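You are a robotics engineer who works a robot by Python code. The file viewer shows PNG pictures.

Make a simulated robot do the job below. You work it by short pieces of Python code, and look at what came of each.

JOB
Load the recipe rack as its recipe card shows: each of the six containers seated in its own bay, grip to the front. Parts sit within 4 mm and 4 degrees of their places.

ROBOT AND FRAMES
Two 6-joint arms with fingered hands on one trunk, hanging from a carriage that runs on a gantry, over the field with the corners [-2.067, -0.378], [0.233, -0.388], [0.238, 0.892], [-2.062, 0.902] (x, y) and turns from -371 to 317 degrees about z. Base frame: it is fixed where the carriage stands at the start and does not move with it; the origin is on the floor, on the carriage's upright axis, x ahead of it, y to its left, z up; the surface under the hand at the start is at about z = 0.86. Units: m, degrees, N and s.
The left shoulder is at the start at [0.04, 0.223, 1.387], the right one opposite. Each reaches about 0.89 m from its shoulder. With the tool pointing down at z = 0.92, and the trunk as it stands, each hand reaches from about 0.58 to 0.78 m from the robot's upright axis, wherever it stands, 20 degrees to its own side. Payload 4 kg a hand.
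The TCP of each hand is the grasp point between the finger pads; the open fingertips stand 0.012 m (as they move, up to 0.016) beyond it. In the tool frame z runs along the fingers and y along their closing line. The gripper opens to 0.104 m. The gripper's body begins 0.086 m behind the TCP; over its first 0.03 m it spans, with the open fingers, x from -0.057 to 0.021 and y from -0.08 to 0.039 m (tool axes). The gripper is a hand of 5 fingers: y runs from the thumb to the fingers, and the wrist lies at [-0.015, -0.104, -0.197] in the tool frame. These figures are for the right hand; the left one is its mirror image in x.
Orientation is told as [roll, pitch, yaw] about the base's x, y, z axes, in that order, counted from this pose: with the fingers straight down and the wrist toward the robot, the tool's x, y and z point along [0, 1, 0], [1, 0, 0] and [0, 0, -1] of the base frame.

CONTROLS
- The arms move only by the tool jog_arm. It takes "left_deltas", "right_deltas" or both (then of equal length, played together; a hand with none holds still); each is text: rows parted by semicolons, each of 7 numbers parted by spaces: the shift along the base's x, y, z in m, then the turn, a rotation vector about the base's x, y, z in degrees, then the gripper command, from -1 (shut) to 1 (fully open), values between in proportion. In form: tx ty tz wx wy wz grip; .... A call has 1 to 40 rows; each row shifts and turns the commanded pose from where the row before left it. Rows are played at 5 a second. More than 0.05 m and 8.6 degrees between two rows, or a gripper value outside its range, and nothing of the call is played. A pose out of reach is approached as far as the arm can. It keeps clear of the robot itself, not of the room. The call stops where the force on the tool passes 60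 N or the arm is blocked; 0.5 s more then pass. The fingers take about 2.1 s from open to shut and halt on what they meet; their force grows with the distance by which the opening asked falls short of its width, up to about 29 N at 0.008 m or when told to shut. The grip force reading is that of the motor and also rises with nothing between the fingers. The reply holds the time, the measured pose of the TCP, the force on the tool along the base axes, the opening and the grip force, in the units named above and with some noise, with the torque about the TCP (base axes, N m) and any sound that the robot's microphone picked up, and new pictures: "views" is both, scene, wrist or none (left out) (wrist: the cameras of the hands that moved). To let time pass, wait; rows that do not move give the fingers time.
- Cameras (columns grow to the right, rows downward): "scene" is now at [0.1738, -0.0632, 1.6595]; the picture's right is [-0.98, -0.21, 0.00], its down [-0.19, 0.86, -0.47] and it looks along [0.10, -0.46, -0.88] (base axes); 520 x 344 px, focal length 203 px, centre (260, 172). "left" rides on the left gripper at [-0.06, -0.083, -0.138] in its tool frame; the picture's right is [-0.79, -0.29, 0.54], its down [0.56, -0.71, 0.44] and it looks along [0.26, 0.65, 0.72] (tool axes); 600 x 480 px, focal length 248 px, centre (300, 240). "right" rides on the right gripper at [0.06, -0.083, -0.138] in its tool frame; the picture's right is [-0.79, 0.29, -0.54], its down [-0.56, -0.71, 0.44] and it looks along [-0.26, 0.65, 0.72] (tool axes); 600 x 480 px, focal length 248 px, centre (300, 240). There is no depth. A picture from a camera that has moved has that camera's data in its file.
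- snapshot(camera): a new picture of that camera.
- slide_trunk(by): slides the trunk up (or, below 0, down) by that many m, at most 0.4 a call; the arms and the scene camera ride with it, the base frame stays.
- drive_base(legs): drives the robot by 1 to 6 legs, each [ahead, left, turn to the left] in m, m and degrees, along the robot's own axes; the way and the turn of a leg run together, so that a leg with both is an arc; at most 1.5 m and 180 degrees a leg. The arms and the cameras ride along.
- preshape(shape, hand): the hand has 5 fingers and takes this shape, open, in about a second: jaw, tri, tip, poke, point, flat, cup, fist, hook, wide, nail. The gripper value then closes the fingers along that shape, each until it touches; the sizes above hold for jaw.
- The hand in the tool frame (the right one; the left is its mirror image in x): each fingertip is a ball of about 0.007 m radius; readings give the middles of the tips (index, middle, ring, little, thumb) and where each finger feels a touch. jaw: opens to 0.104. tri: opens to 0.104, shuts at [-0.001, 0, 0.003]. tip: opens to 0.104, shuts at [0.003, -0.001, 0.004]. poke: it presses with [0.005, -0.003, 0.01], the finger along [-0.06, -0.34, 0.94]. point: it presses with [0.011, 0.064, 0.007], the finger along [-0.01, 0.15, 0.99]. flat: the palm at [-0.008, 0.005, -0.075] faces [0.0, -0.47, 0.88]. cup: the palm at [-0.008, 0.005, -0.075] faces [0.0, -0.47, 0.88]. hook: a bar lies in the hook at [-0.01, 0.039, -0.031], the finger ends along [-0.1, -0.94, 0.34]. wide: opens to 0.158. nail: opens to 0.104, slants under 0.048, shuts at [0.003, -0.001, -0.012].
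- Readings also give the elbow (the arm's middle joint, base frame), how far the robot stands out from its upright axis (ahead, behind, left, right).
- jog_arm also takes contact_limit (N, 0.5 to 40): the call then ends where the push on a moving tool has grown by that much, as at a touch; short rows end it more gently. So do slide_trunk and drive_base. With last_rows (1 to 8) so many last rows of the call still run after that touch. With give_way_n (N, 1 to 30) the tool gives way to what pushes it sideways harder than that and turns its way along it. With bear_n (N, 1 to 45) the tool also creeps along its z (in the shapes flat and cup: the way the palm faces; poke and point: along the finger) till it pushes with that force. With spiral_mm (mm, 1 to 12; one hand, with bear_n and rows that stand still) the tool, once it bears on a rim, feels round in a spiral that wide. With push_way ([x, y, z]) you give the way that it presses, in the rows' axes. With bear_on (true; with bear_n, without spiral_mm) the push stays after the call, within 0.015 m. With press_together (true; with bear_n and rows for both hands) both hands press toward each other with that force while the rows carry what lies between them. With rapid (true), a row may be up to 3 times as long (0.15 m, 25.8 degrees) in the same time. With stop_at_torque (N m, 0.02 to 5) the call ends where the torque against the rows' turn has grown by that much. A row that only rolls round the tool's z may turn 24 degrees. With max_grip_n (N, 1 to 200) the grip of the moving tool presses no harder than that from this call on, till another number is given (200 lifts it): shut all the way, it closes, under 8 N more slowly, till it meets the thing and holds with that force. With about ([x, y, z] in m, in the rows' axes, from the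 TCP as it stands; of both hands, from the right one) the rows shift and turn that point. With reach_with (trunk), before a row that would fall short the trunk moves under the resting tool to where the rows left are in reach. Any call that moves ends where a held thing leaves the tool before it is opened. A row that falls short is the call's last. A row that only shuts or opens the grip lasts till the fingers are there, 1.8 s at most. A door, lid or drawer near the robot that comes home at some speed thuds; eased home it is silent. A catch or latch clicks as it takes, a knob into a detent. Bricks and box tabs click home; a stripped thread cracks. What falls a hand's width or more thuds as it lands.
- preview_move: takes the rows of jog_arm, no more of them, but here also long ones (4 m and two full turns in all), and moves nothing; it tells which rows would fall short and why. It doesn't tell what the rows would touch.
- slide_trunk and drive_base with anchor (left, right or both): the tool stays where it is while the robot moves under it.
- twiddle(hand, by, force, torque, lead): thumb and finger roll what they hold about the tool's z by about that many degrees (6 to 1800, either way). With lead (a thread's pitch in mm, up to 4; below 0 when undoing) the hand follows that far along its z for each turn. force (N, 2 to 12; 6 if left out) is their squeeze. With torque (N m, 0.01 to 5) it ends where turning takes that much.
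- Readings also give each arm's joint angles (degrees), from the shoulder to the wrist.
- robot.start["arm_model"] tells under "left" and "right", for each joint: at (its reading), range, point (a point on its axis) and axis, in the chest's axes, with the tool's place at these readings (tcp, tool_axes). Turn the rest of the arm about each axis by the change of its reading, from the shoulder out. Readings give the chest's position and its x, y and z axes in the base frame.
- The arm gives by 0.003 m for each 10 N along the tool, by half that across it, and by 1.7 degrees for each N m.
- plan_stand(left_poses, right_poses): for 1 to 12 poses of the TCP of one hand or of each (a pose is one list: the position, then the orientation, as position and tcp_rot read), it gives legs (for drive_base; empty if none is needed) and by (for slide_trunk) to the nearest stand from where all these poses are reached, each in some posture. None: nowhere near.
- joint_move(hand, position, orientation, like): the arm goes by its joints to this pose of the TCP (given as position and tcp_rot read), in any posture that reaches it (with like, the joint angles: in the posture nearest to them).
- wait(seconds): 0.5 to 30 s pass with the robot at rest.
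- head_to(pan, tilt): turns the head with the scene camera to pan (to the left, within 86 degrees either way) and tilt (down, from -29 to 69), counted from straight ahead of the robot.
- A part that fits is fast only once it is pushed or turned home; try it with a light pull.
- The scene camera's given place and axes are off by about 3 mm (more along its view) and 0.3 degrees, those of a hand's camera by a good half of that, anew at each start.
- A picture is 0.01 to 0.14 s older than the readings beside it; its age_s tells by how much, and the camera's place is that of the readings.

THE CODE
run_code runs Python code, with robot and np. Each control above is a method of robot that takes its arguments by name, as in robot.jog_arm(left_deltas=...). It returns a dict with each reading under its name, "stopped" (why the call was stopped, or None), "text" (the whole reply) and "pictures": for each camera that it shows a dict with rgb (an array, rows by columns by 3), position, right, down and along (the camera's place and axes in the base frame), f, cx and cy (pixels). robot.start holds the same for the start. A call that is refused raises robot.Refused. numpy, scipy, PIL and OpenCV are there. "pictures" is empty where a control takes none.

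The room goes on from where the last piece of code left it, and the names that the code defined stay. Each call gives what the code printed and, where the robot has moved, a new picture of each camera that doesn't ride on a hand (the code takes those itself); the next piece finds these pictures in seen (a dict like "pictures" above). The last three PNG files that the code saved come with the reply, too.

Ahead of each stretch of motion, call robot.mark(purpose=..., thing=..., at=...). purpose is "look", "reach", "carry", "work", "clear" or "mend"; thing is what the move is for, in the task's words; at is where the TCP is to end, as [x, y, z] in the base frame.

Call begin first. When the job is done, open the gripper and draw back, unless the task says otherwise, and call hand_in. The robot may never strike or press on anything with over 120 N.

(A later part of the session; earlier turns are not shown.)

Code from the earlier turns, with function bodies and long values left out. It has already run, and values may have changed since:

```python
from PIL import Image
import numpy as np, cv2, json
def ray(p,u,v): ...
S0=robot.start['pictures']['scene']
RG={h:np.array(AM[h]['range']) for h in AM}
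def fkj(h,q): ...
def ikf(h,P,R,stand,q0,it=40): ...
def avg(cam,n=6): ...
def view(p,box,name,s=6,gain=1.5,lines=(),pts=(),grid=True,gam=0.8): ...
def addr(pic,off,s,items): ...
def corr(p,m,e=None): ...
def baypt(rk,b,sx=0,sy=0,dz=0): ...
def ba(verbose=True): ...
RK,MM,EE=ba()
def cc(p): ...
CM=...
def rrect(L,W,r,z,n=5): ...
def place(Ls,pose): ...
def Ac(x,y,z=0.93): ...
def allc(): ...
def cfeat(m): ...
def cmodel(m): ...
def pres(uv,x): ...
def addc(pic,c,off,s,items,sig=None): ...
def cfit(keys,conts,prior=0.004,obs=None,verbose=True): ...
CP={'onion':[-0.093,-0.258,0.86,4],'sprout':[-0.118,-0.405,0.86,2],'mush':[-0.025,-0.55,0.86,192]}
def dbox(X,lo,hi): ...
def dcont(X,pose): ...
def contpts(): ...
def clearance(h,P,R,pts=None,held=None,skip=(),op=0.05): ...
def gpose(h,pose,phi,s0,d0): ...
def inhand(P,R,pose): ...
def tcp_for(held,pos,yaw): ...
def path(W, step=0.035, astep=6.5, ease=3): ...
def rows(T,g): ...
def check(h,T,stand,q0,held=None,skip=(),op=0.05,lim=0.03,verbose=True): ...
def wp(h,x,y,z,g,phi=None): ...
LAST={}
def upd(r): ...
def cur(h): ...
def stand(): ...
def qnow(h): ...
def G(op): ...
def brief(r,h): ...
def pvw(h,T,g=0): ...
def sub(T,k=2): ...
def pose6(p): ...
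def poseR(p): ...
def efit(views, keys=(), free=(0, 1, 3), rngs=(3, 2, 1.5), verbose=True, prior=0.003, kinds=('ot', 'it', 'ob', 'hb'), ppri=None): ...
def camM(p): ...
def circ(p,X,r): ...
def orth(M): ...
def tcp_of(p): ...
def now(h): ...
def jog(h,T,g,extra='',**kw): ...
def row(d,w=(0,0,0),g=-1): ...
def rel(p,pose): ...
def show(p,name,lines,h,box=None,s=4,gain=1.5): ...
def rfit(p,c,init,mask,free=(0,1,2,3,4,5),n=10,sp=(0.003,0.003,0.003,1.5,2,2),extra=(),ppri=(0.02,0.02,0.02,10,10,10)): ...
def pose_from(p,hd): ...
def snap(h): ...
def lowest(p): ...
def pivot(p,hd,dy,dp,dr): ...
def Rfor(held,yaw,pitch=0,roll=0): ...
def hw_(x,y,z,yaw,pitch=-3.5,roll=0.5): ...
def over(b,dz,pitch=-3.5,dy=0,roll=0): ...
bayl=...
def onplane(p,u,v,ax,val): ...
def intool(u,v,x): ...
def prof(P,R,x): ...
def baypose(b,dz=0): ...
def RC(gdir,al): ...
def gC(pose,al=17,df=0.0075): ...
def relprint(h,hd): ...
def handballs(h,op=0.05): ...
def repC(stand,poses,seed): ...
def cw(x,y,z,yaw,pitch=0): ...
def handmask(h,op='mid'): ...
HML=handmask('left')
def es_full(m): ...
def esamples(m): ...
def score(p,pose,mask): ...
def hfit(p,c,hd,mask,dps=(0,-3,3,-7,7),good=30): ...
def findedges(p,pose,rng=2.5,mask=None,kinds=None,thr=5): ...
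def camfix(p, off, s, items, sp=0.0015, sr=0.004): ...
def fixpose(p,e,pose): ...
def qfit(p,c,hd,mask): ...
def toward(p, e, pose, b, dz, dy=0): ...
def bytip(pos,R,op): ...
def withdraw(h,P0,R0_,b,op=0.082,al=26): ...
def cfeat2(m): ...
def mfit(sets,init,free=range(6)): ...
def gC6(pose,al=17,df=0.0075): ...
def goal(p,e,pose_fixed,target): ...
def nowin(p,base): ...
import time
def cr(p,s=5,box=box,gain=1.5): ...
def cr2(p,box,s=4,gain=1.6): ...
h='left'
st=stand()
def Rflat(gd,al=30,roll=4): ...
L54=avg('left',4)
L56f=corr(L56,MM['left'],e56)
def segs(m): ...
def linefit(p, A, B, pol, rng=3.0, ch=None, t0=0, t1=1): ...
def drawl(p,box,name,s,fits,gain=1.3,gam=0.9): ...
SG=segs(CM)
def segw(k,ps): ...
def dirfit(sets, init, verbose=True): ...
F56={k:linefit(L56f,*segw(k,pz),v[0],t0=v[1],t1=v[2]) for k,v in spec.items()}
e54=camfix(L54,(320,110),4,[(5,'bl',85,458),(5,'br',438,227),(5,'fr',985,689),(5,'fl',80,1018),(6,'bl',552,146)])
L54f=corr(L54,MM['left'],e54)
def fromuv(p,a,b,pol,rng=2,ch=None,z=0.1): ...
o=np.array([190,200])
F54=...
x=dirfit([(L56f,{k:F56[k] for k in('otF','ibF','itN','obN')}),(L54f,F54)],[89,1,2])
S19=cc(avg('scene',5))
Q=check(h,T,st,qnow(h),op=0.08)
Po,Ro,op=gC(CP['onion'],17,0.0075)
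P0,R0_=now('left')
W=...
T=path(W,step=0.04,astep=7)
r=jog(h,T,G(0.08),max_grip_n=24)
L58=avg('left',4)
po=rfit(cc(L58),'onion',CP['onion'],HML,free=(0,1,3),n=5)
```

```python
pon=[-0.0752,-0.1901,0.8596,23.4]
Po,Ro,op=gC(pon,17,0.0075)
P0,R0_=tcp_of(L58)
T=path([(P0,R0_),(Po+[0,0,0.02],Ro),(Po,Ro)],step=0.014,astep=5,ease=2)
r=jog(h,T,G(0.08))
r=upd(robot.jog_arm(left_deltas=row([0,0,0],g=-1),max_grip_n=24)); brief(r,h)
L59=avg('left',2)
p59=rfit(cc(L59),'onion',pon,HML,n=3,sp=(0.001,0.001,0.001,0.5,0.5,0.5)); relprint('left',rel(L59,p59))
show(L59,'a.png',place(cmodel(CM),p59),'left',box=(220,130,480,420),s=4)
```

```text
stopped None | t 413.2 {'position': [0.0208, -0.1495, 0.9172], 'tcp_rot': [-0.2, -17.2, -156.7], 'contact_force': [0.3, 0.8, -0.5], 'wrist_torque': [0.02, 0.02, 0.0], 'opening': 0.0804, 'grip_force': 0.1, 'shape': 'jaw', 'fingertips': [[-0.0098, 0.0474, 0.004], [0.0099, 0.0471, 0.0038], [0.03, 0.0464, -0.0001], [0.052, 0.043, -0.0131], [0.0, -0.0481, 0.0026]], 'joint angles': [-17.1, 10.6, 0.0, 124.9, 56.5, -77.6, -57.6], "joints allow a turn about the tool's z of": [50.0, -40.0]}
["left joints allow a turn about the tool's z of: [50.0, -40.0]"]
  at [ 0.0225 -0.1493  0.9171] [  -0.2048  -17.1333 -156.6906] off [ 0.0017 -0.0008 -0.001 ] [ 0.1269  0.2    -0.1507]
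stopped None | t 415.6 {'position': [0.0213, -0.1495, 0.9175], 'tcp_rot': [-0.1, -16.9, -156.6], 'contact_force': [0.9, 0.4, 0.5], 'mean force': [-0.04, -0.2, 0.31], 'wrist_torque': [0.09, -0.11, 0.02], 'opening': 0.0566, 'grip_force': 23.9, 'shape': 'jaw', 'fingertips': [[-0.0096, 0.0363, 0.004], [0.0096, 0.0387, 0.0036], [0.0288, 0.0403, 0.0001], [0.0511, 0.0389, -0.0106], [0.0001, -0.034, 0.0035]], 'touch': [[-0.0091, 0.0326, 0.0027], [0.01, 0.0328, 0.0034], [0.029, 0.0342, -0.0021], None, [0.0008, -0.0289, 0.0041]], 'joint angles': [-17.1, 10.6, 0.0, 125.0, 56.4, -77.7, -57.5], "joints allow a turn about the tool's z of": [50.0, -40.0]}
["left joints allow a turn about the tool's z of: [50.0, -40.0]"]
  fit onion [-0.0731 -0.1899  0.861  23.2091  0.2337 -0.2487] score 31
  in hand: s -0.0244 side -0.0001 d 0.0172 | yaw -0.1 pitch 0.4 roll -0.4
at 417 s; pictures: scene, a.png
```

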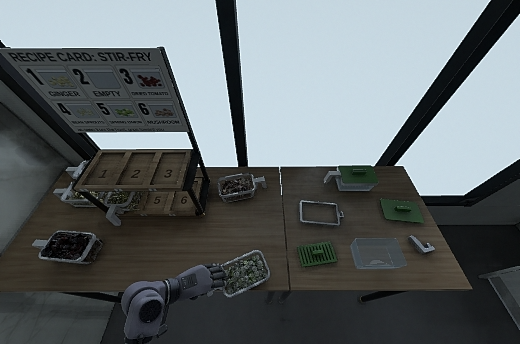

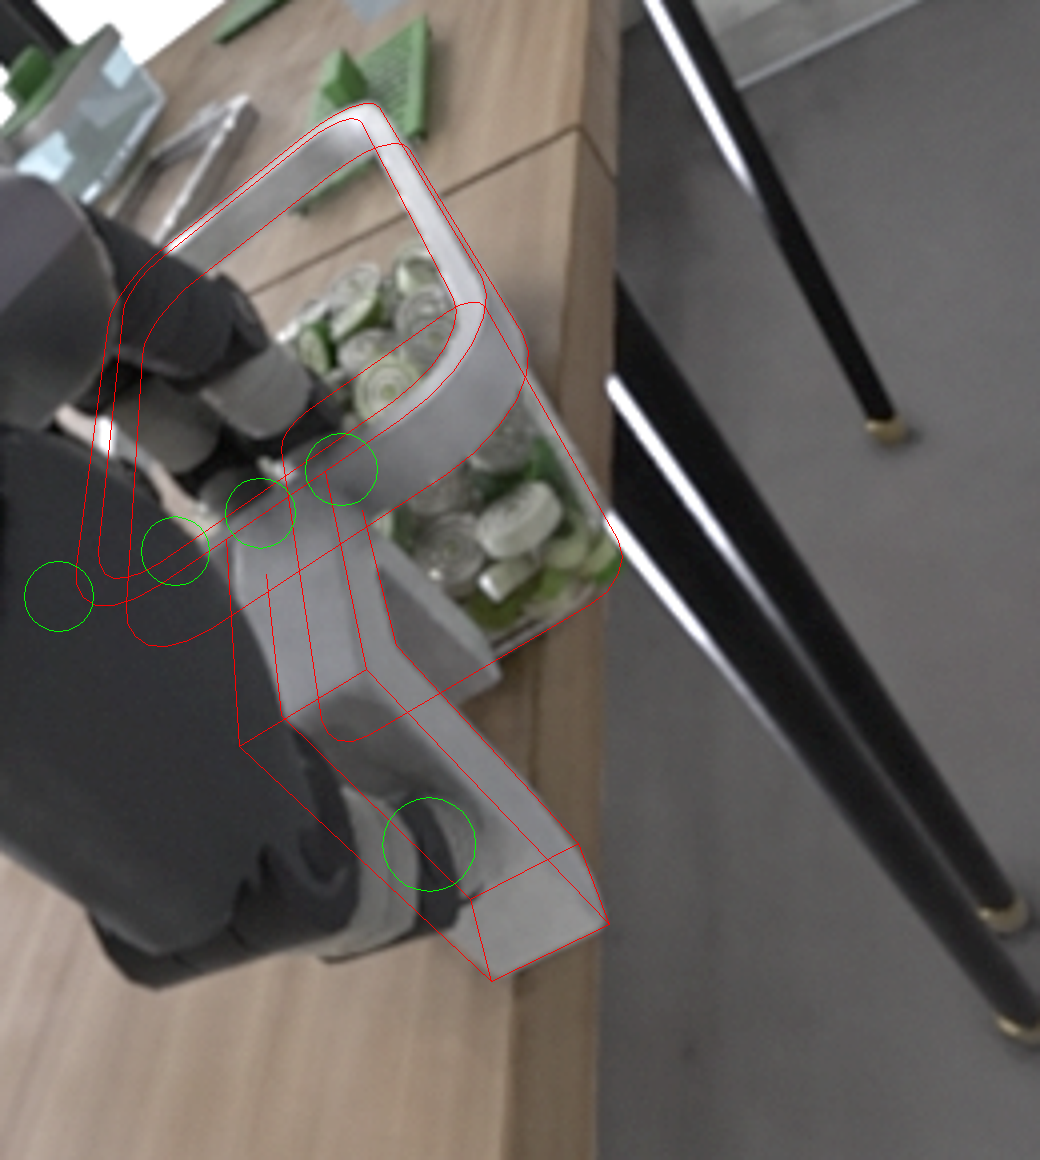

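```python
DEP=0.010
held=rel(L59,p59); P0,R0_=tcp_of(L59)
CP_on=CP.pop('onion')
W=[(P0,R0_),(P0+[0.002,-0.003,0.025],R0_),cw(0.075,-0.19,0.972,31),cw(0.215,-0.225,0.99,62),cw(0.303,-0.262,0.992,87),over(5,0.027,0,0.075)]
W[-1]=(W[-1][0]+[-0.002,0,0],W[-1][1]); print(W[-1][0])
T=path(W,step=0.024,astep=4.5,ease=4)
Q=check(h,T,st,qnow(h),held=held,op=0.057,lim=0.04); print(Q[::2].round()); pvw(h,T,-1)
```

```text
[ 0.3134 -0.3279  0.9847]
n 24 margin 14 err 0.0000 qmin [-30.  11.   0. 107.  19. -80. -57.] qmax [ -6.  55.   0. 130.  63. -29.  35.] maxstep 8.0 
    {('hand', 'table'): (0.037, 0), ('cont', 'table'): (0.001, 0), ('cont', 'lowboard'): (0.017, 24), ('cont', 'postR'): (0.029, 13), ('cont', 'sprout'): (0.023, 24)}
[[-17.  11.   0. 125.  56. -78. -57.]
 [-17.  11.   0. 127.  56. -79. -55.]
 [-15.  16.   0. 130.  58. -78. -49.]
 [-14.  25.   0. 129.  62. -70. -41.]
 [-17.  36.   0. 129.  62. -58. -33.]
 [-21.  45.   0. 128.  59. -46. -22.]
 [-26.  51.   0. 127.  52. -37.  -8.]
 [-29.  54.   0. 125.  41. -31.   7.]
 [-30.  55.   0. 122.  29. -29.  22.]
 [-29.  54.   0. 119.  20. -30.  34.]
 [-19.  47.   0. 115.  22. -39.  28.]
 [-10.  41.   0. 110.  25. -43.  19.]
 [ -6.  38.   0. 107.  26. -45.  16.]]
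  PV: every row is in reach
at 422 s; pictures: scene
```

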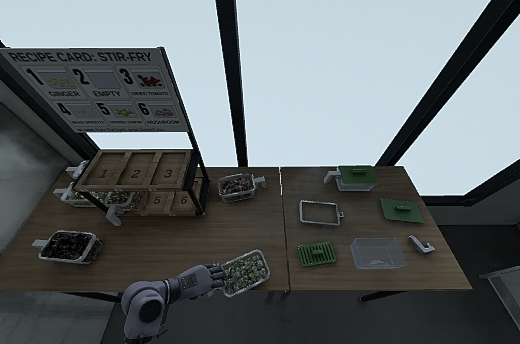

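```python
robot.mark(purpose='carry',thing='spring onion container',at=[float(x) for x in over(5,0,0)[0]])
r=jog(h,T,-1)
L60=avg('left',3)
p60,sc=qfit(L60,'sprout',held,HML)
show(L60,'a.png',place(cmodel(CM),p60)+bayl(),'left',box=(230,100,600,420),s=4)
```

```text
stopped None | t 427.6 {'position': [0.3132, -0.3269, 0.9831], 'tcp_rot': [-0.5, -16.7, -90.0], 'contact_force': [0.0, -0.4, -2.5], 'wrist_torque': [0.27, 0.0, -0.02], 'opening': 0.0504, 'grip_force': 23.6, 'shape': 'jaw', 'fingertips': [[-0.0093, 0.0351, 0.0042], [0.0096, 0.0372, 0.0044], [0.0293, 0.038, 0.0002], [0.0511, 0.0389, -0.0106], [0.0003, -0.0327, 0.0033]], 'touch': [[-0.009, 0.0319, 0.0025], [0.0102, 0.0319, 0.0033], [0.0288, 0.0337, -0.0013], None, [-0.0001, -0.0294, 0.0047]], 'joint angles': [-5.9, 38.0, 0.0, 106.8, 26.1, -44.9, 15.4], "joints allow a turn about the tool's z of": [120.0, -130.0]}
["left joints allow a turn about the tool's z of: [120.0, -130.0]"]
  at [ 0.3139 -0.3292  0.9857] [ -0.3227 -16.6333 -90.0615] off [ 0.0005 -0.0012  0.001 ] [-0.0345 -0.1067 -0.147 ]
  fit [ 0.3152 -0.4333  0.9271 90.5615  0.1504 -0.1902] score 26
  in hand: s -0.0240 side 0.0001 d 0.0154 | yaw 0.7 pitch 0.5 roll -0.5
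at 430 s; pictures: scene, a.png
```

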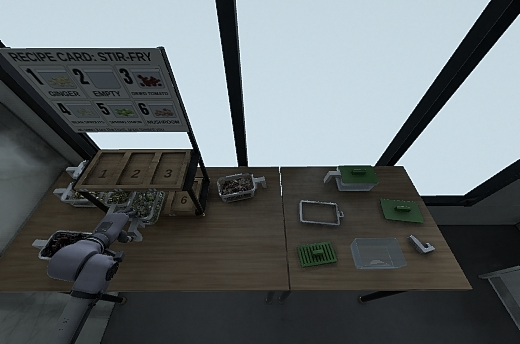

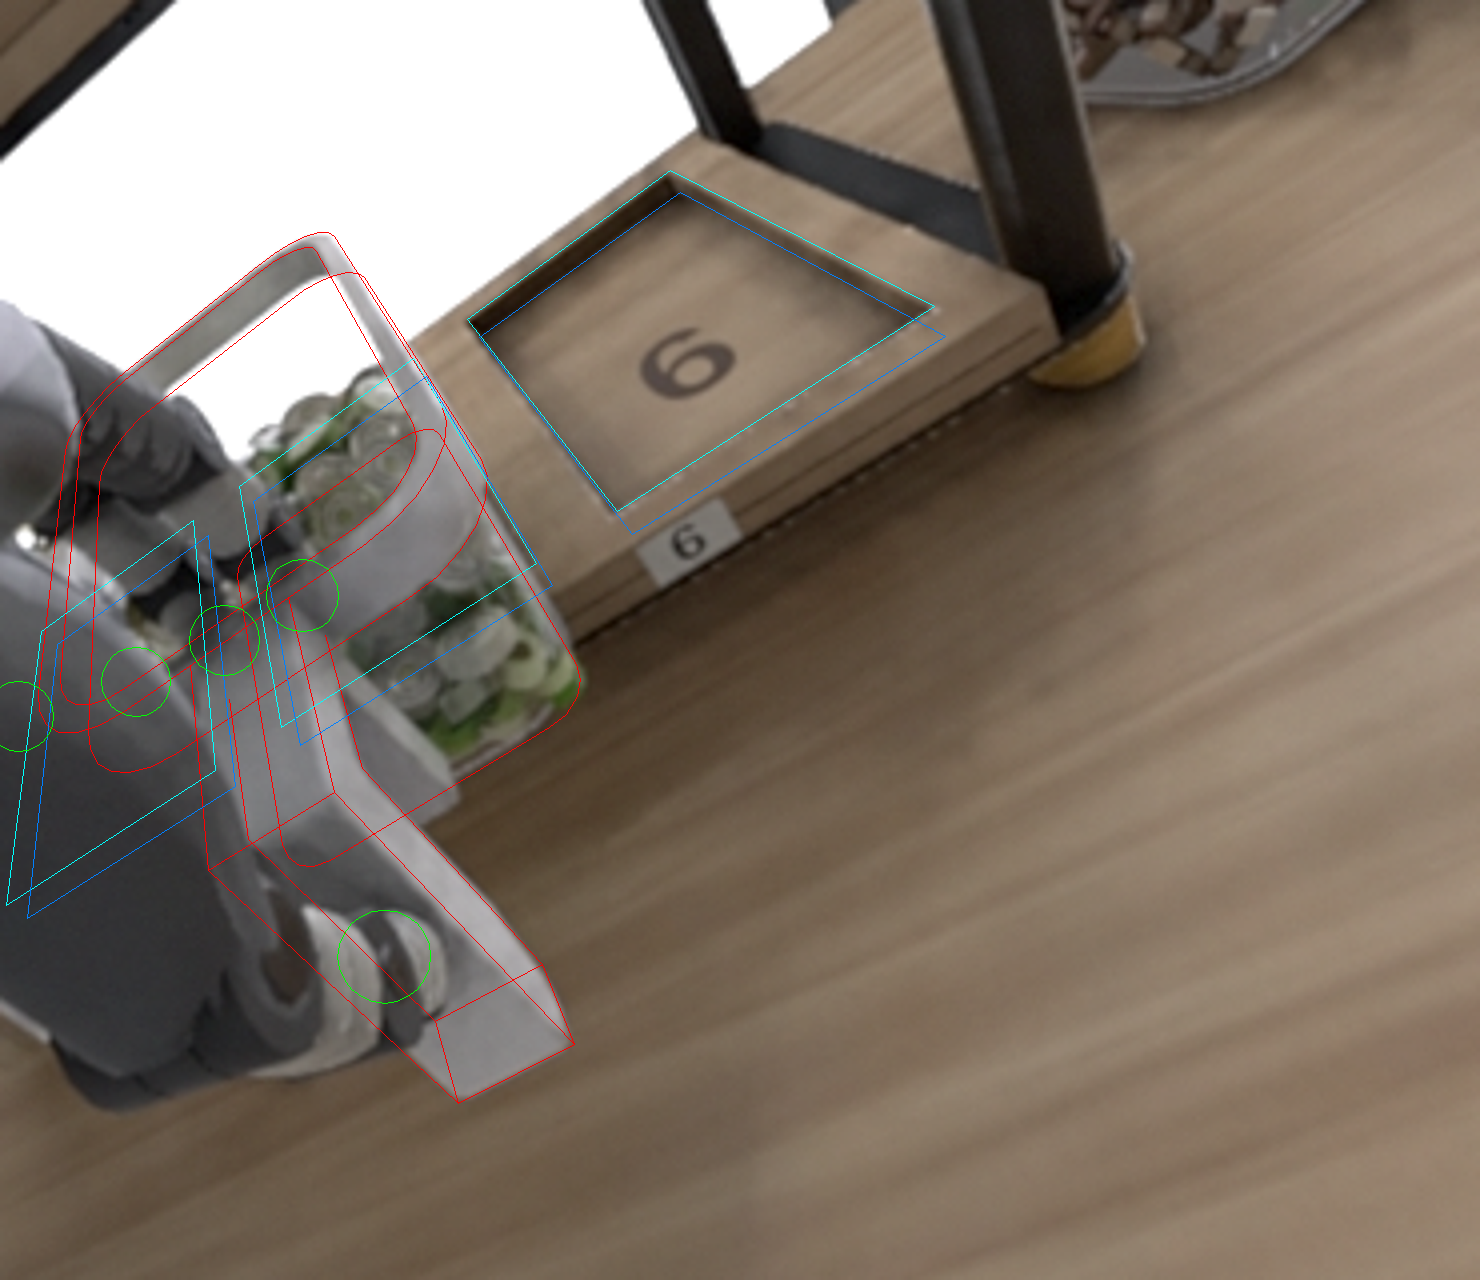

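```python
e60=camfix(L60,(230,100),4,[(6,'bl',470,322),(6,'br',671,173),(6,'fr',936,309),(6,'fl',617,514)])
pf=fixpose(L60,e60,p60); print(pf)
held=rel(L60,p60)
def tgt(b,dz,dy=0,dx=0): 
    bp=baypose(b,dz); return [bp[0]+dx,bp[1]+dy,bp[2],bp[3],0,0]
W=[tcp_of(L60),goal(L60,e60,pf,tgt(5,0.02,0.028)),goal(L60,e60,pf,tgt(5,0.013,0.0005))]
T=path(W,step=0.018,astep=4,ease=3)
Q=check(h,T,st,qnow(h),held=held,op=0.057,lim=0.03)
r=jog(h,T,-1)
L61=avg('left',3)
p61,sc=qfit(L61,'sprout',held,HML)
show(L61,'a.png',place(cmodel(CM),p61)+bayl(),'left',box=(230,40,600,400),s=4)
```

```text
camfix [-0.0003 -0.      0.0002] [-0.1066 -0.0021  0.0286] rms px 0.18
[ 0.315  -0.4336  0.9277 90.59    0.257  -0.1912]
n 8 margin 37 err 0.0001 qmin [ -6.  29.   0.  91.  26. -48.   1.] qmax [ 10.  38.   0. 107.  29. -45.  16.] maxstep 3.0 
    {('cont', 'lowboard'): (0.002, 8), ('cont', 'sprout'): (0.014, 8), ('hand', 'upboard'): (0.013, 8), ('hand', 'sprout'): (0.016, 8)}
stopped None | t 436.7 {'position': [0.316, -0.4014, 0.9693], 'tcp_rot': [-0.5, -16.6, -90.5], 'contact_force': [0.7, -0.1, -2.5], 'wrist_torque': [0.29, -0.01, 0.05], 'opening': 0.0504, 'grip_force': 24.1, 'shape': 'jaw', 'fingertips': [[-0.0093, 0.0351, 0.0042], [0.0096, 0.0372, 0.0044], [0.0293, 0.038, 0.0002], [0.0511, 0.0389, -0.0106], [0.0003, -0.0327, 0.0033]], 'touch': [[-0.0089, 0.0318, 0.0024], [0.01, 0.0319, 0.003], [0.029, 0.0326, -0.0009], None, [-0.0003, -0.0293, 0.0049]], 'joint angles': [10.3, 28.6, 0.0, 90.9, 28.6, -47.4, 0.6], "joints allow a turn about the tool's z of": [110.0, -180.0]}
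["left joints allow a turn about the tool's z of: [110.0, -180.0]"]
  at [ 0.3147 -0.4013  0.9714] [ -0.3567 -16.628  -90.5784] off [-0.0008  0.0006 -0.0006] [-0.2416 -0.1619  0.2127]
  fit [ 0.3154 -0.5059  0.9126 89.9963  0.3964 -0.5253] score 28
  in hand: s -0.0238 side 0.0001 d 0.0147 | yaw 0.7 pitch 0.8 roll -0.9
at 440 s; pictures: scene, a.png
```

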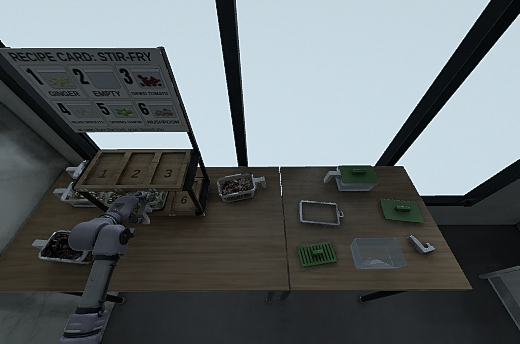

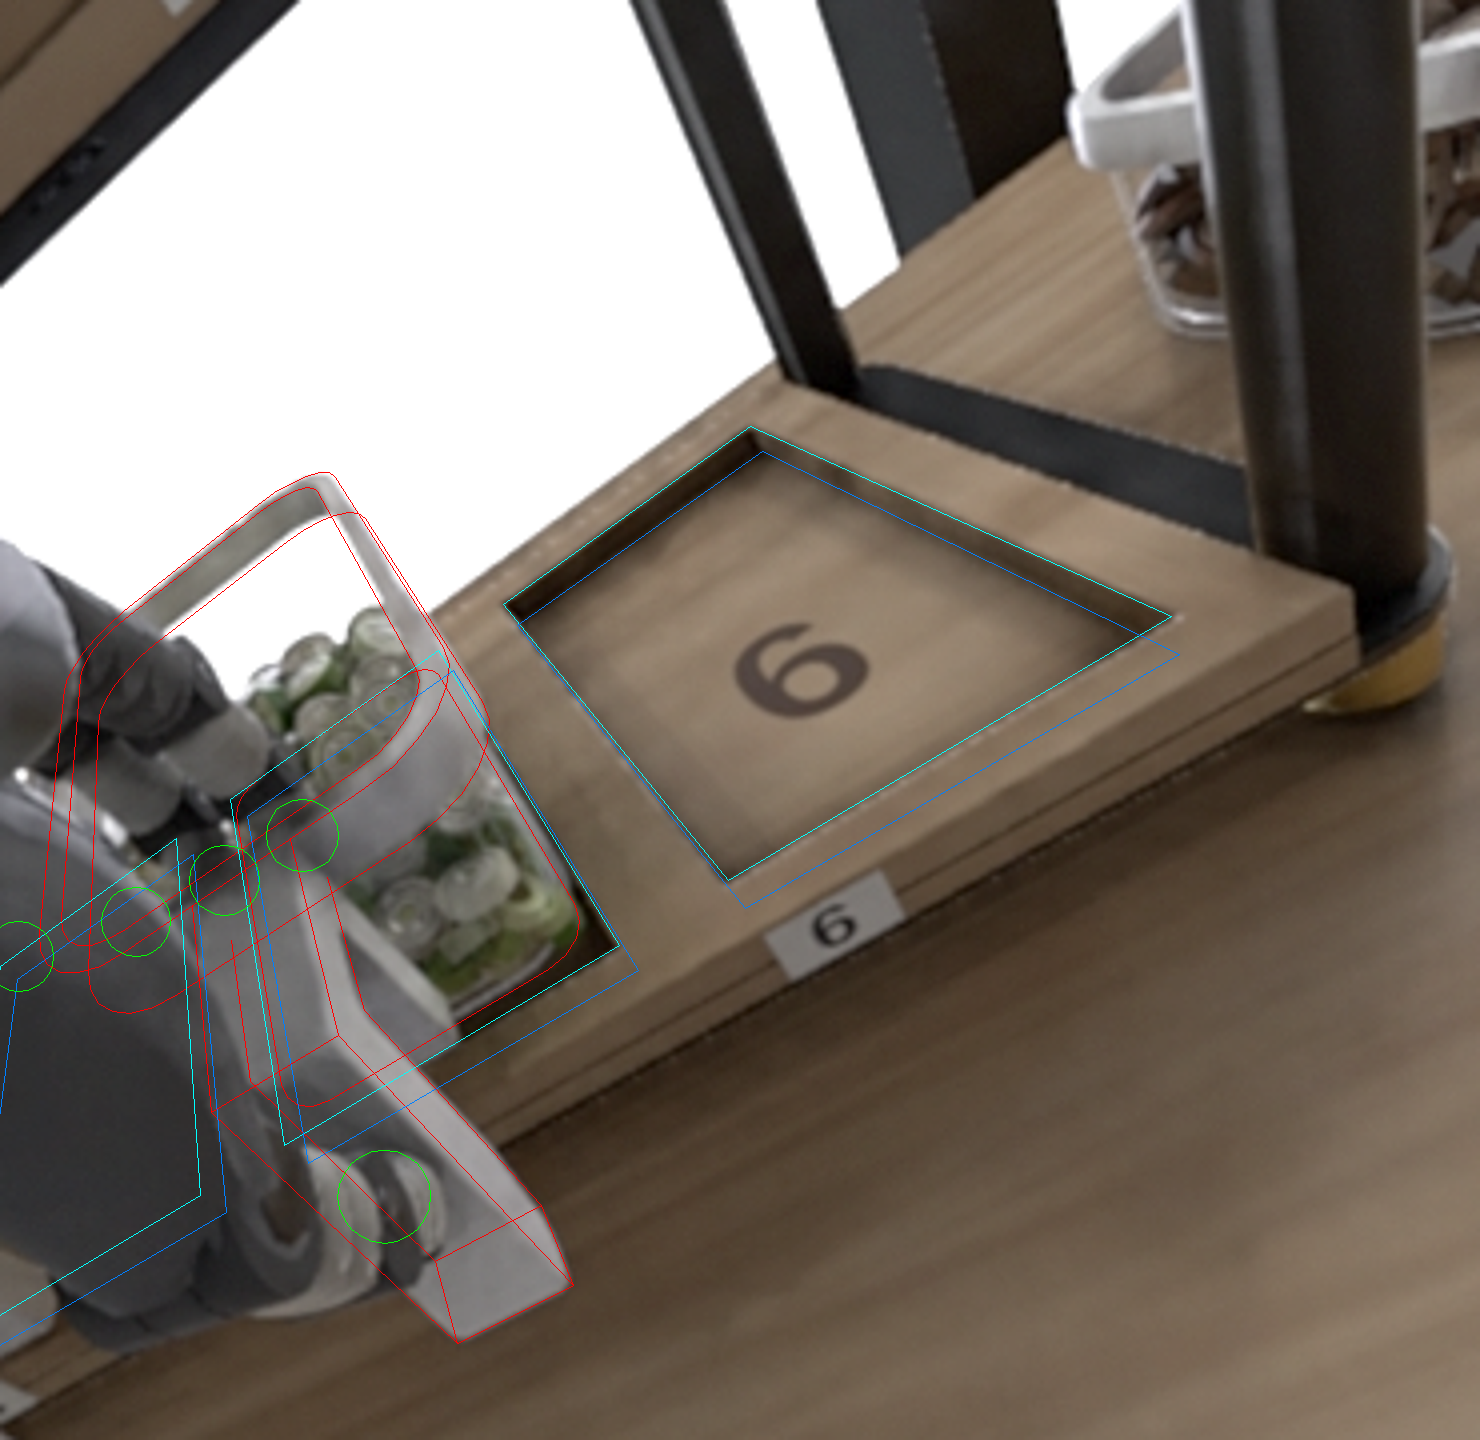

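```python
rs=[row([0,0,-0.003])]*4+[row([0,0,-0.0015])]*2
r=upd(robot.jog_arm(left_deltas='; '.join(rs),contact_limit=5)); brief(r,h)
L62=avg('left',2)
p62,sc=qfit(L62,'sprout',rel(L61,p61),HML)
show(L62,'a.png',place(cmodel(CM),p62)+bayl(),'left',box=(230,100,530,400),s=4)
```

```text
stopped None | t 445.5 {'position': [0.3161, -0.4009, 0.9553], 'tcp_rot': [-0.4, -16.8, -90.5], 'contact_force': [0.7, 0.7, 0.0], 'wrist_torque': [0.24, 0.06, 0.02], 'opening': 0.0504, 'grip_force': 24.0, 'shape': 'jaw', 'fingertips': [[-0.0093, 0.0351, 0.0042], [0.0096, 0.0372, 0.0044], [0.0293, 0.038, 0.0002], [0.0511, 0.0389, -0.0106], [0.0003, -0.0327, 0.0033]], 'touch': [[-0.0101, 0.0313, 0.0037], [0.0095, 0.032, 0.0026], [0.0288, 0.033, -0.0011], None, [-0.0002, -0.0288, 0.0053]], 'joint angles': [10.1, 27.7, 0.0, 89.1, 28.4, -45.6, -0.5], "joints allow a turn about the tool's z of": [100.0, -170.0]}
["left joints allow a turn about the tool's z of: [100.0, -170.0]"]
  fit [ 0.3147 -0.5071  0.8982 89.8557  1.0416  0.4987] score 23
  in hand: s -0.0235 side 0.0008 d 0.0142 | yaw 0.4 pitch 1.2 roll 0.1
at 447 s; pictures: scene, a.png
```

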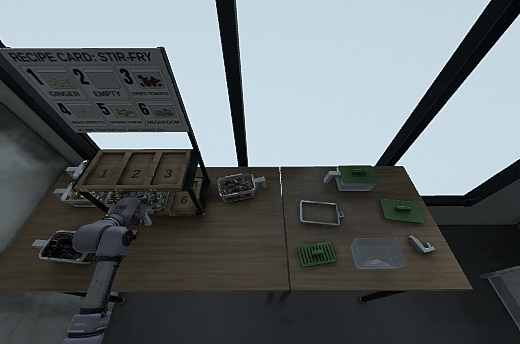

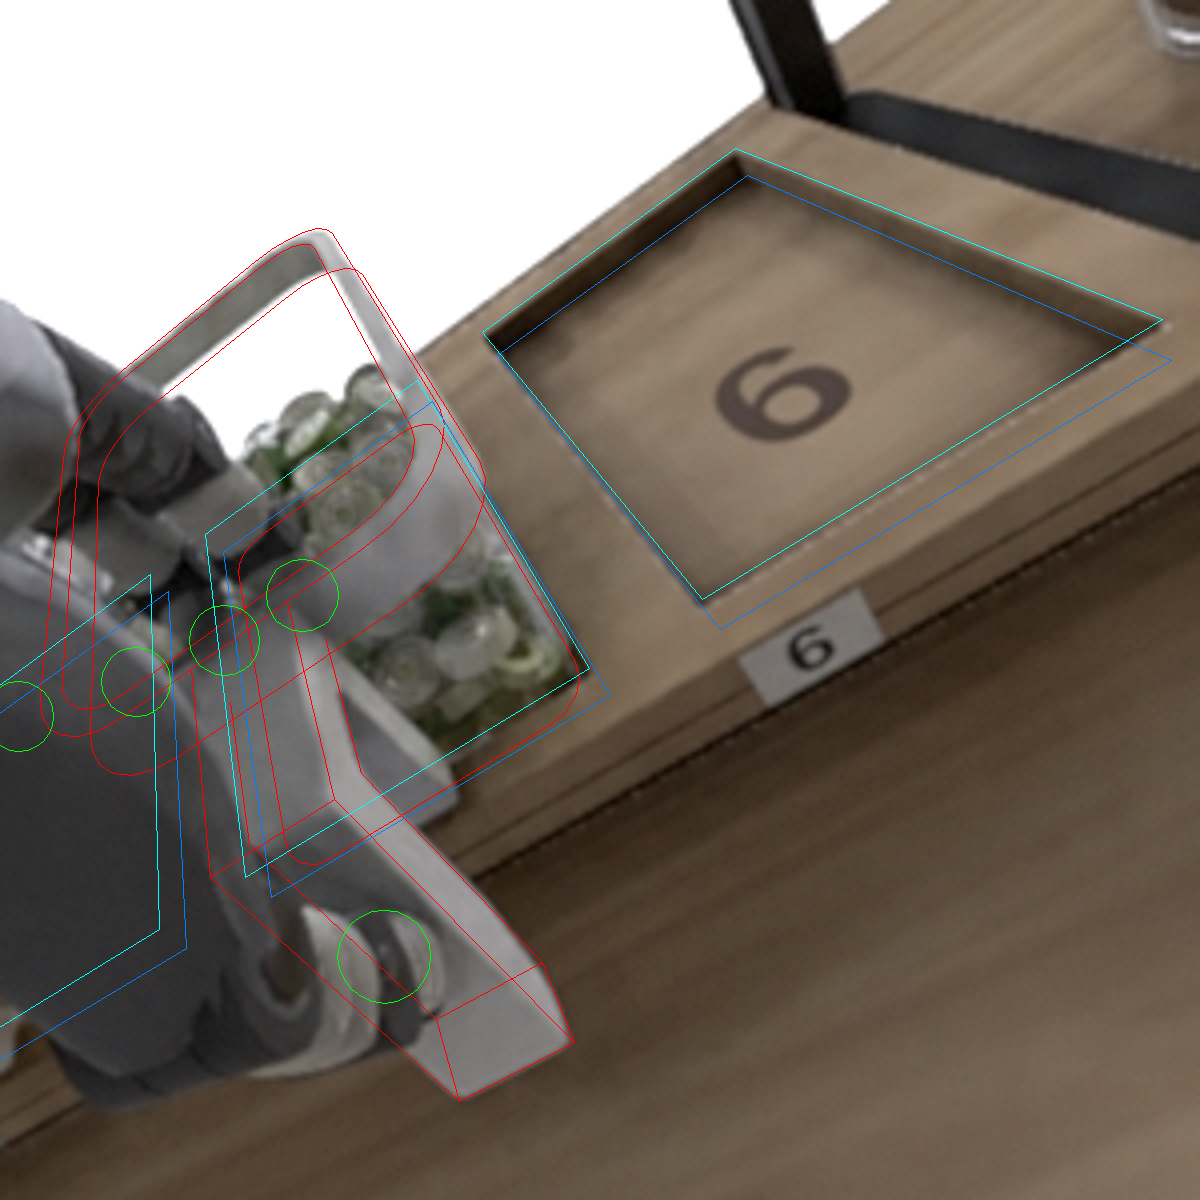

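```python
robot.mark(purpose='clear',thing='spring onion container',at=[0.316,-0.30,1.02])
r=upd(robot.jog_arm(left_deltas=row([0,0,0],g=G(0.078)))); brief(r,h)
L63=avg('left',3)
p63,sc=qfit(L63,'sprout',rel(L62,p62),HML)
show(L63,'a.png',place(cmodel(CM),p63)+bayl(),'left',box=(230,100,530,400),s=4)
CP['onion']=baypose(5)
print(RG['right'],RG['left'],qnow('right'))
print(LAST.keys()); print(LAST.get('stands out'))
S20=cc(avg('scene',4))
pm=rfit(S20,'mush',CP['mush'],None,free=(0,1,3),n=5)
view(S20,(205,160,285,215),'b.png',s=14,gain=1.6,lines=place(cmodel(CM),pm))
```

```text
stopped None | t 449.8 {'position': [0.3134, -0.4015, 0.955], 'tcp_rot': [-0.3, -16.3, -90.4], 'contact_force': [-0.3, -0.4, 0.1], 'mean force': [0.64, 0.06, 0.47], 'wrist_torque': [-0.05, 0.03, 0.0], 'opening': 0.0804, 'grip_force': 0.1, 'shape': 'jaw', 'fingertips': [[-0.0096, 0.0457, 0.0038], [0.0096, 0.047, 0.0035], [0.0298, 0.0459, 0.0006], [0.0534, 0.0455, -0.0146], [0.0003, -0.0479, 0.0033]], 'joint angles': [10.3, 27.5, 0.0, 89.1, 28.1, -46.2, -0.4], "joints allow a turn about the tool's z of": [100.0, -170.0]}
["left joints allow a turn about the tool's z of: [100.0, -170.0]"]
  fit [ 0.3146 -0.5059  0.8982 90.2399 -0.4186  0.1047] score 21
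  in hand: s -0.0231 side 0.0012 d 0.0166 | yaw 0.9 pitch 0.2 roll -0.3
[[ -66.  170.]
 [ -23.  147.]
 [   0.    0.]
 [   2.  144.]
 [-164.  164.]
 [-115.  115.]
 [-172.  172.]] [[ -66.  170.]
 [ -23.  147.]
 [   0.    0.]
 [   2.  144.]
 [-164.  164.]
 [-115.  115.]
 [-172.  172.]] [50.1, 108.9, 0.0, 128.2, 112.9, -89.0, 35.8]
dict_keys(['stopped', 't', 'left_position', 'left_tcp_rot', 'left_contact_force', 'left_wrist_torque', 'left_opening', 'left_grip_force', 'left_shape', 'left_fingertips', 'left_joint angles', 'left_elbow', 'right_position', 'right_tcp_rot', 'right_contact_force', 'right_wrist_torque', 'right_opening', 'right_grip_force', 'right_shape', 'right_fingertips', 'right_joint angles', 'right_elbow', 'trunk travel left (down, up)', 'robot x, y, heading', 'stands out', 'chest position', 'chest axes', 'head pan, tilt', "left joints allow a turn about the tool's z of", 'left_mean force', 'left_touch', 'right_mean force', 'stopped in row 29 (left hand)'])
[0.65, 0.101, 0.507, 0.628]
  fit mush [ -0.0279  -0.5483   0.86   191.8359   0.       0.    ] score 71
at 456 s; pictures: scene, a.png, b.png
```

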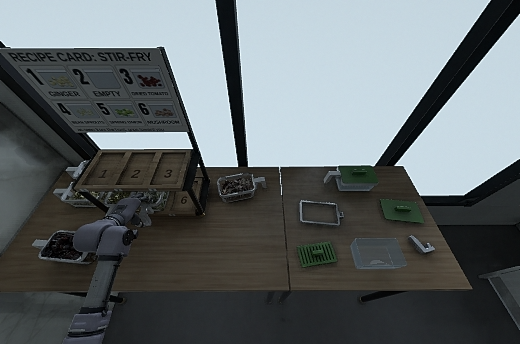

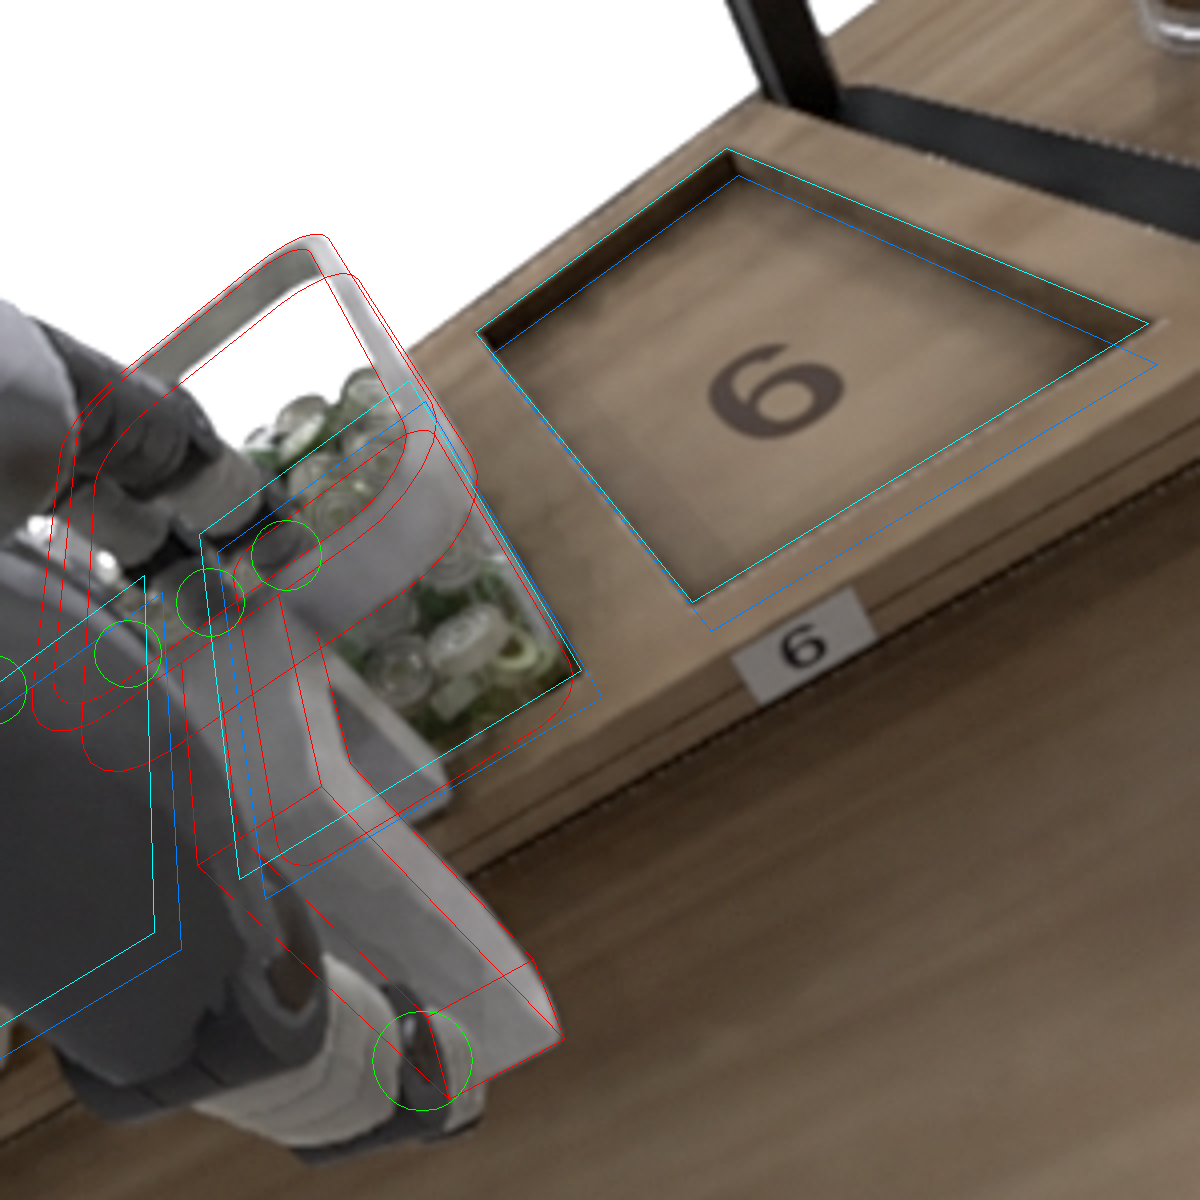

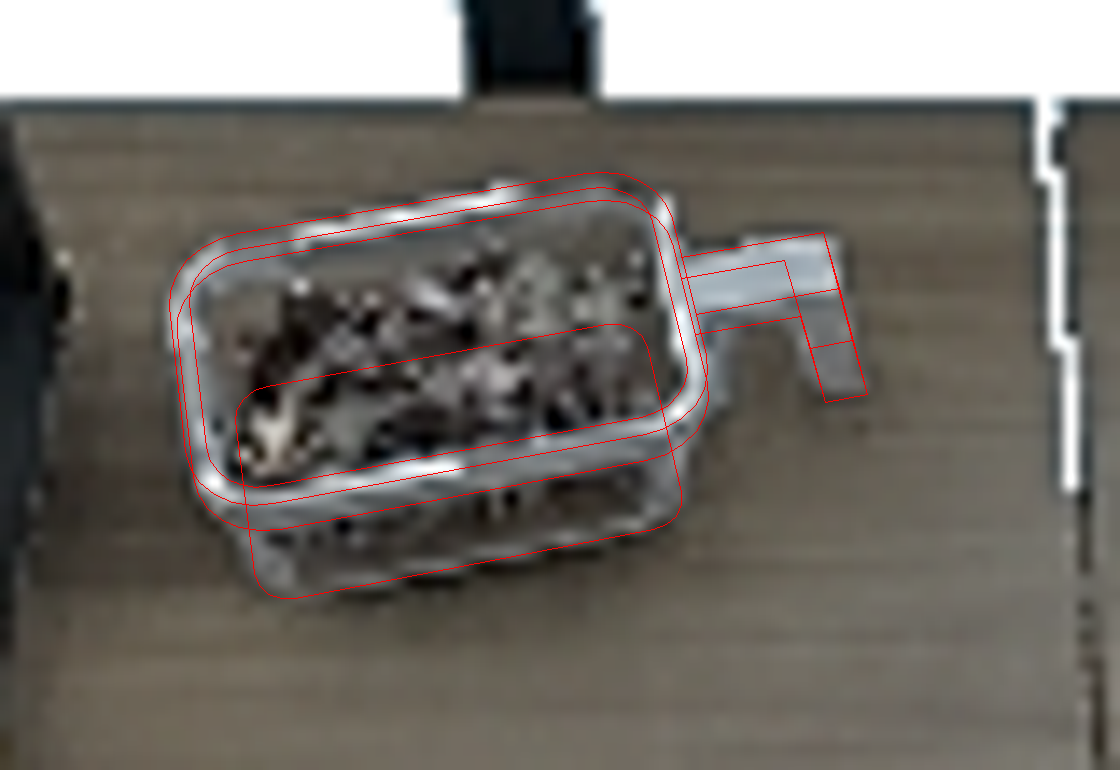

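```python
DEP=0.012; CP['onion']=baypose(5); CP['mush']=[-0.0276,-0.5481,0.86,192.2]
def sol(h,P,R,st,seeds):
    out=[]
    for q0 in seeds:
        q,e,pts,m=ikf(h,P,R,st,q0,it=30)
        if e<1e-3 and m.min()>0 and not any(np.abs(q-o[0]).max()<3 for o in out): out.append((q,m.min(),pts))
    return out
SEEDS=[[10,25,0,90,30,-45,0],[10,25,0,90,-30,-45,0],[20,40,0,80,-60,-70,50],[20,40,0,80,60,-70,-50]]
Pm,Rm,_=gC(CP['mush'],17); P6,R6,_=gC(baypose(6),17)
keys=[('pick',Pm,Rm),('mouth',P6+[0,0.16,0.03],R6),('bay',P6,R6)]
t0=time.time(); res=[]
for hd_ in (-120,-105,-90,-75,-60,-45,-30):
    for x in np.arange(-0.3,0.24,0.075):
        for y in np.arange(-0.2,0.35,0.075):
            s_=[x,y,hd_,1.387]; ok=[]
            for n,P,R in keys:
                so=[o for o in sol('right',P,R,s_,SEEDS[1:3]) if o[0][1]>-8 and o[0][3]>20 and o[0][5]<0]
                ok.append(max(so,key=lambda o:o[1]) if so else None)
            res.append((s_,ok))
print(time.time()-t0)
for s_,ok in res:
    if all(o is not None for o in ok): print(np.round(s_,3),[ (o[0].round().tolist(),round(o[1])) for o in ok])
for i,n in enumerate(['pick','mouth','bay']):
    print(n)
    for hd_ in (-120,-105,-90,-75,-60,-45,-30):
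        pts=np.array([s_[:2] for s_,ok in res if s_[2]==hd_ and ok[i] is not None])
        if len(pts): print('  ',hd_,len(pts),pts.min(0),pts.max(0))
```

```text
45.522032737731934
pick
   -105 2 [ 0.075 -0.125] [ 0.225 -0.125]
   -90 13 [-0.075 -0.2  ] [ 0.225 -0.05 ]
   -75 23 [-0.225 -0.2  ] [0.225 0.025]
   -60 25 [-0.3 -0.2] [0.15 0.1 ]
   -45 18 [-0.3 -0.2] [0.  0.1]
   -30 12 [-0.3 -0.2] [-0.15   0.175]
mouth
   -45 3 [0.15 0.25] [0.225 0.325]
   -30 8 [-0.075  0.175] [0.225 0.325]
bay
   -60 4 [0.15  0.175] [0.225 0.325]
   -45 12 [-0.075  0.1  ] [0.225 0.325]
   -30 22 [-0.225  0.025] [0.225 0.325]
at 456 s; pictures: none, as the robot has not moved
```

```python
for s_ in [(-0.075,0.025,-75),(-0.05,-0.02,-75),(-0.13,0.07,-60),(-0.1,0.03,-60),(-0.05,0.0,-65),(0.0,0.0,-65),(0.05,0.0,-65),(-0.15,0.05,-50),(-0.05,0.05,-50)]:
    print(s_,[(o[0].round().tolist(),round(o[1]),o[2][3].round(2).tolist()) for o in sol('right',Pm,Rm,list(s_)+[1.387],SEEDS)])
print()
for s_ in [(0.22,0.25,-50),(0.22,0.25,-55),(0.22,0.2,-50),(0.22,0.2,-45),(0.15,0.22,-45),(0.1,0.2,-40),(0.22,0.3,-55)]:
    print(s_)
    for n,P,R in keys[1:]: print('   ',n,[(o[0].round().tolist(),round(o[1])) for o in sol('right',P,R,list(s_)+[1.387],SEEDS)])
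print()
Pt,Rt,_=gC(CP['tomato'],5)
for s_ in [(0.2,0.05,-90),(0.2,0.12,-90),(0.22,0.2,-90),(0.22,0.2,-100),(0.22,0.2,-80),(0.22,0.1,-110),(0.22,0.25,-70)]:
    print(s_,[(o[0].round().tolist(),round(o[1]),o[2][3].round(2).tolist(),o[2][6].round(2).tolist()) for o in sol('left',Pt,Rt,list(s_)+[1.387],SEEDS)])
Image.fromarray(S0['rgb']).resize((1040,688)).save('a.png')
```

```text
(-0.075, 0.025, -75) [([35.0, 12.0, 0.0, 60.0, 64.0, -96.0, -88.0], 19, [-0.29, -0.3, 1.13])]
(-0.05, -0.02, -75) [([24.0, 15.0, 0.0, 77.0, 69.0, -97.0, -81.0], 18, [-0.3, -0.3, 1.1])]
(-0.13, 0.07, -60) [([30.0, 25.0, 0.0, 63.0, 75.0, -87.0, -82.0], 28, [-0.34, -0.31, 1.13])]
(-0.1, 0.03, -60) [([18.0, 30.0, 0.0, 77.0, 81.0, -85.0, -77.0], 30, [-0.36, -0.31, 1.11])]
(-0.05, 0.0, -65) [([16.0, 30.0, 0.0, 81.0, 82.0, -88.0, -78.0], 27, [-0.34, -0.3, 1.11])]
(0.0, 0.0, -65) [([14.0, 36.0, 0.0, 79.0, 89.0, -88.0, -82.0], 27, [-0.33, -0.3, 1.12])]
(0.05, 0.0, -65) [([12.0, 42.0, 0.0, 75.0, 95.0, -88.0, -87.0], 27, [-0.31, -0.3, 1.14])]
(-0.15, 0.05, -50) [([11.0, 39.0, 0.0, 80.0, 89.0, -75.0, -74.0], 40, [-0.41, -0.33, 1.13])]
(-0.05, 0.05, -50) [([2.0, 52.0, 0.0, 77.0, 106.0, -72.0, -84.0], 43, [-0.38, -0.33, 1.18])]

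(0.22, 0.25, -50)
    mouth [([-22.0, -11.0, 0.0, 128.0, -41.0, -60.0, 38.0], 12)]
    bay [([-3.0, 14.0, 0.0, 104.0, -25.0, -61.0, 51.0], 37)]
(0.22, 0.25, -55)
    mouth [([-18.0, -17.0, 0.0, 125.0, -41.0, -57.0, 29.0], 6)]
    bay [([2.0, 7.0, 0.0, 100.0, -27.0, -59.0, 43.0], 30)]
(0.22, 0.2, -50)
    mouth []
    bay [([-10.0, 9.0, 0.0, 111.0, -30.0, -62.0, 50.0], 32)]
(0.22, 0.2, -45)
    mouth [([-33.0, -18.0, 0.0, 133.0, -48.0, -54.0, 42.0], 5)]
    bay [([-16.0, 17.0, 0.0, 114.0, -28.0, -65.0, 59.0], 30)]
(0.15, 0.22, -45)
    mouth []
    bay [([-3.0, 6.0, 0.0, 105.0, -34.0, -65.0, 52.0], 29)]
(0.1, 0.2, -40)
    mouth []
    bay [([-4.0, 3.0, 0.0, 105.0, -40.0, -67.0, 56.0], 26)]
(0.22, 0.3, -55)
    mouth [([-11.0, -7.0, 0.0, 120.0, -36.0, -62.0, 34.0], 16)]
    bay [([9.0, 10.0, 0.0, 91.0, -24.0, -57.0, 43.0], 33)]

(0.2, 0.05, -90) [([-1.0, 55.0, 0.0, 87.0, 96.0, -93.0, -98.0], 22, [0.7, -0.02, 1.19], [0.75, -0.32, 1.07])]
(0.2, 0.12, -90) [([18.0, 43.0, 0.0, 71.0, 81.0, -105.0, -101.0], 10, [0.66, -0.03, 1.16], [0.75, -0.32, 1.07])]
(0.22, 0.2, -90) [([40.0, 31.0, 0.0, 46.0, 62.0, -107.0, -110.0], 8, [0.62, -0.05, 1.18], [0.75, -0.32, 1.07])]
(0.22, 0.2, -100) [([20.0, 47.0, 0.0, 61.0, 85.0, -100.0, -102.0], 15, [0.66, -0.03, 1.18], [0.75, -0.32, 1.07])]
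(0.22, 0.2, -80) []
(0.22, 0.1, -110) []
(0.22, 0.25, -70) []
at 456 s; pictures: a.png
```

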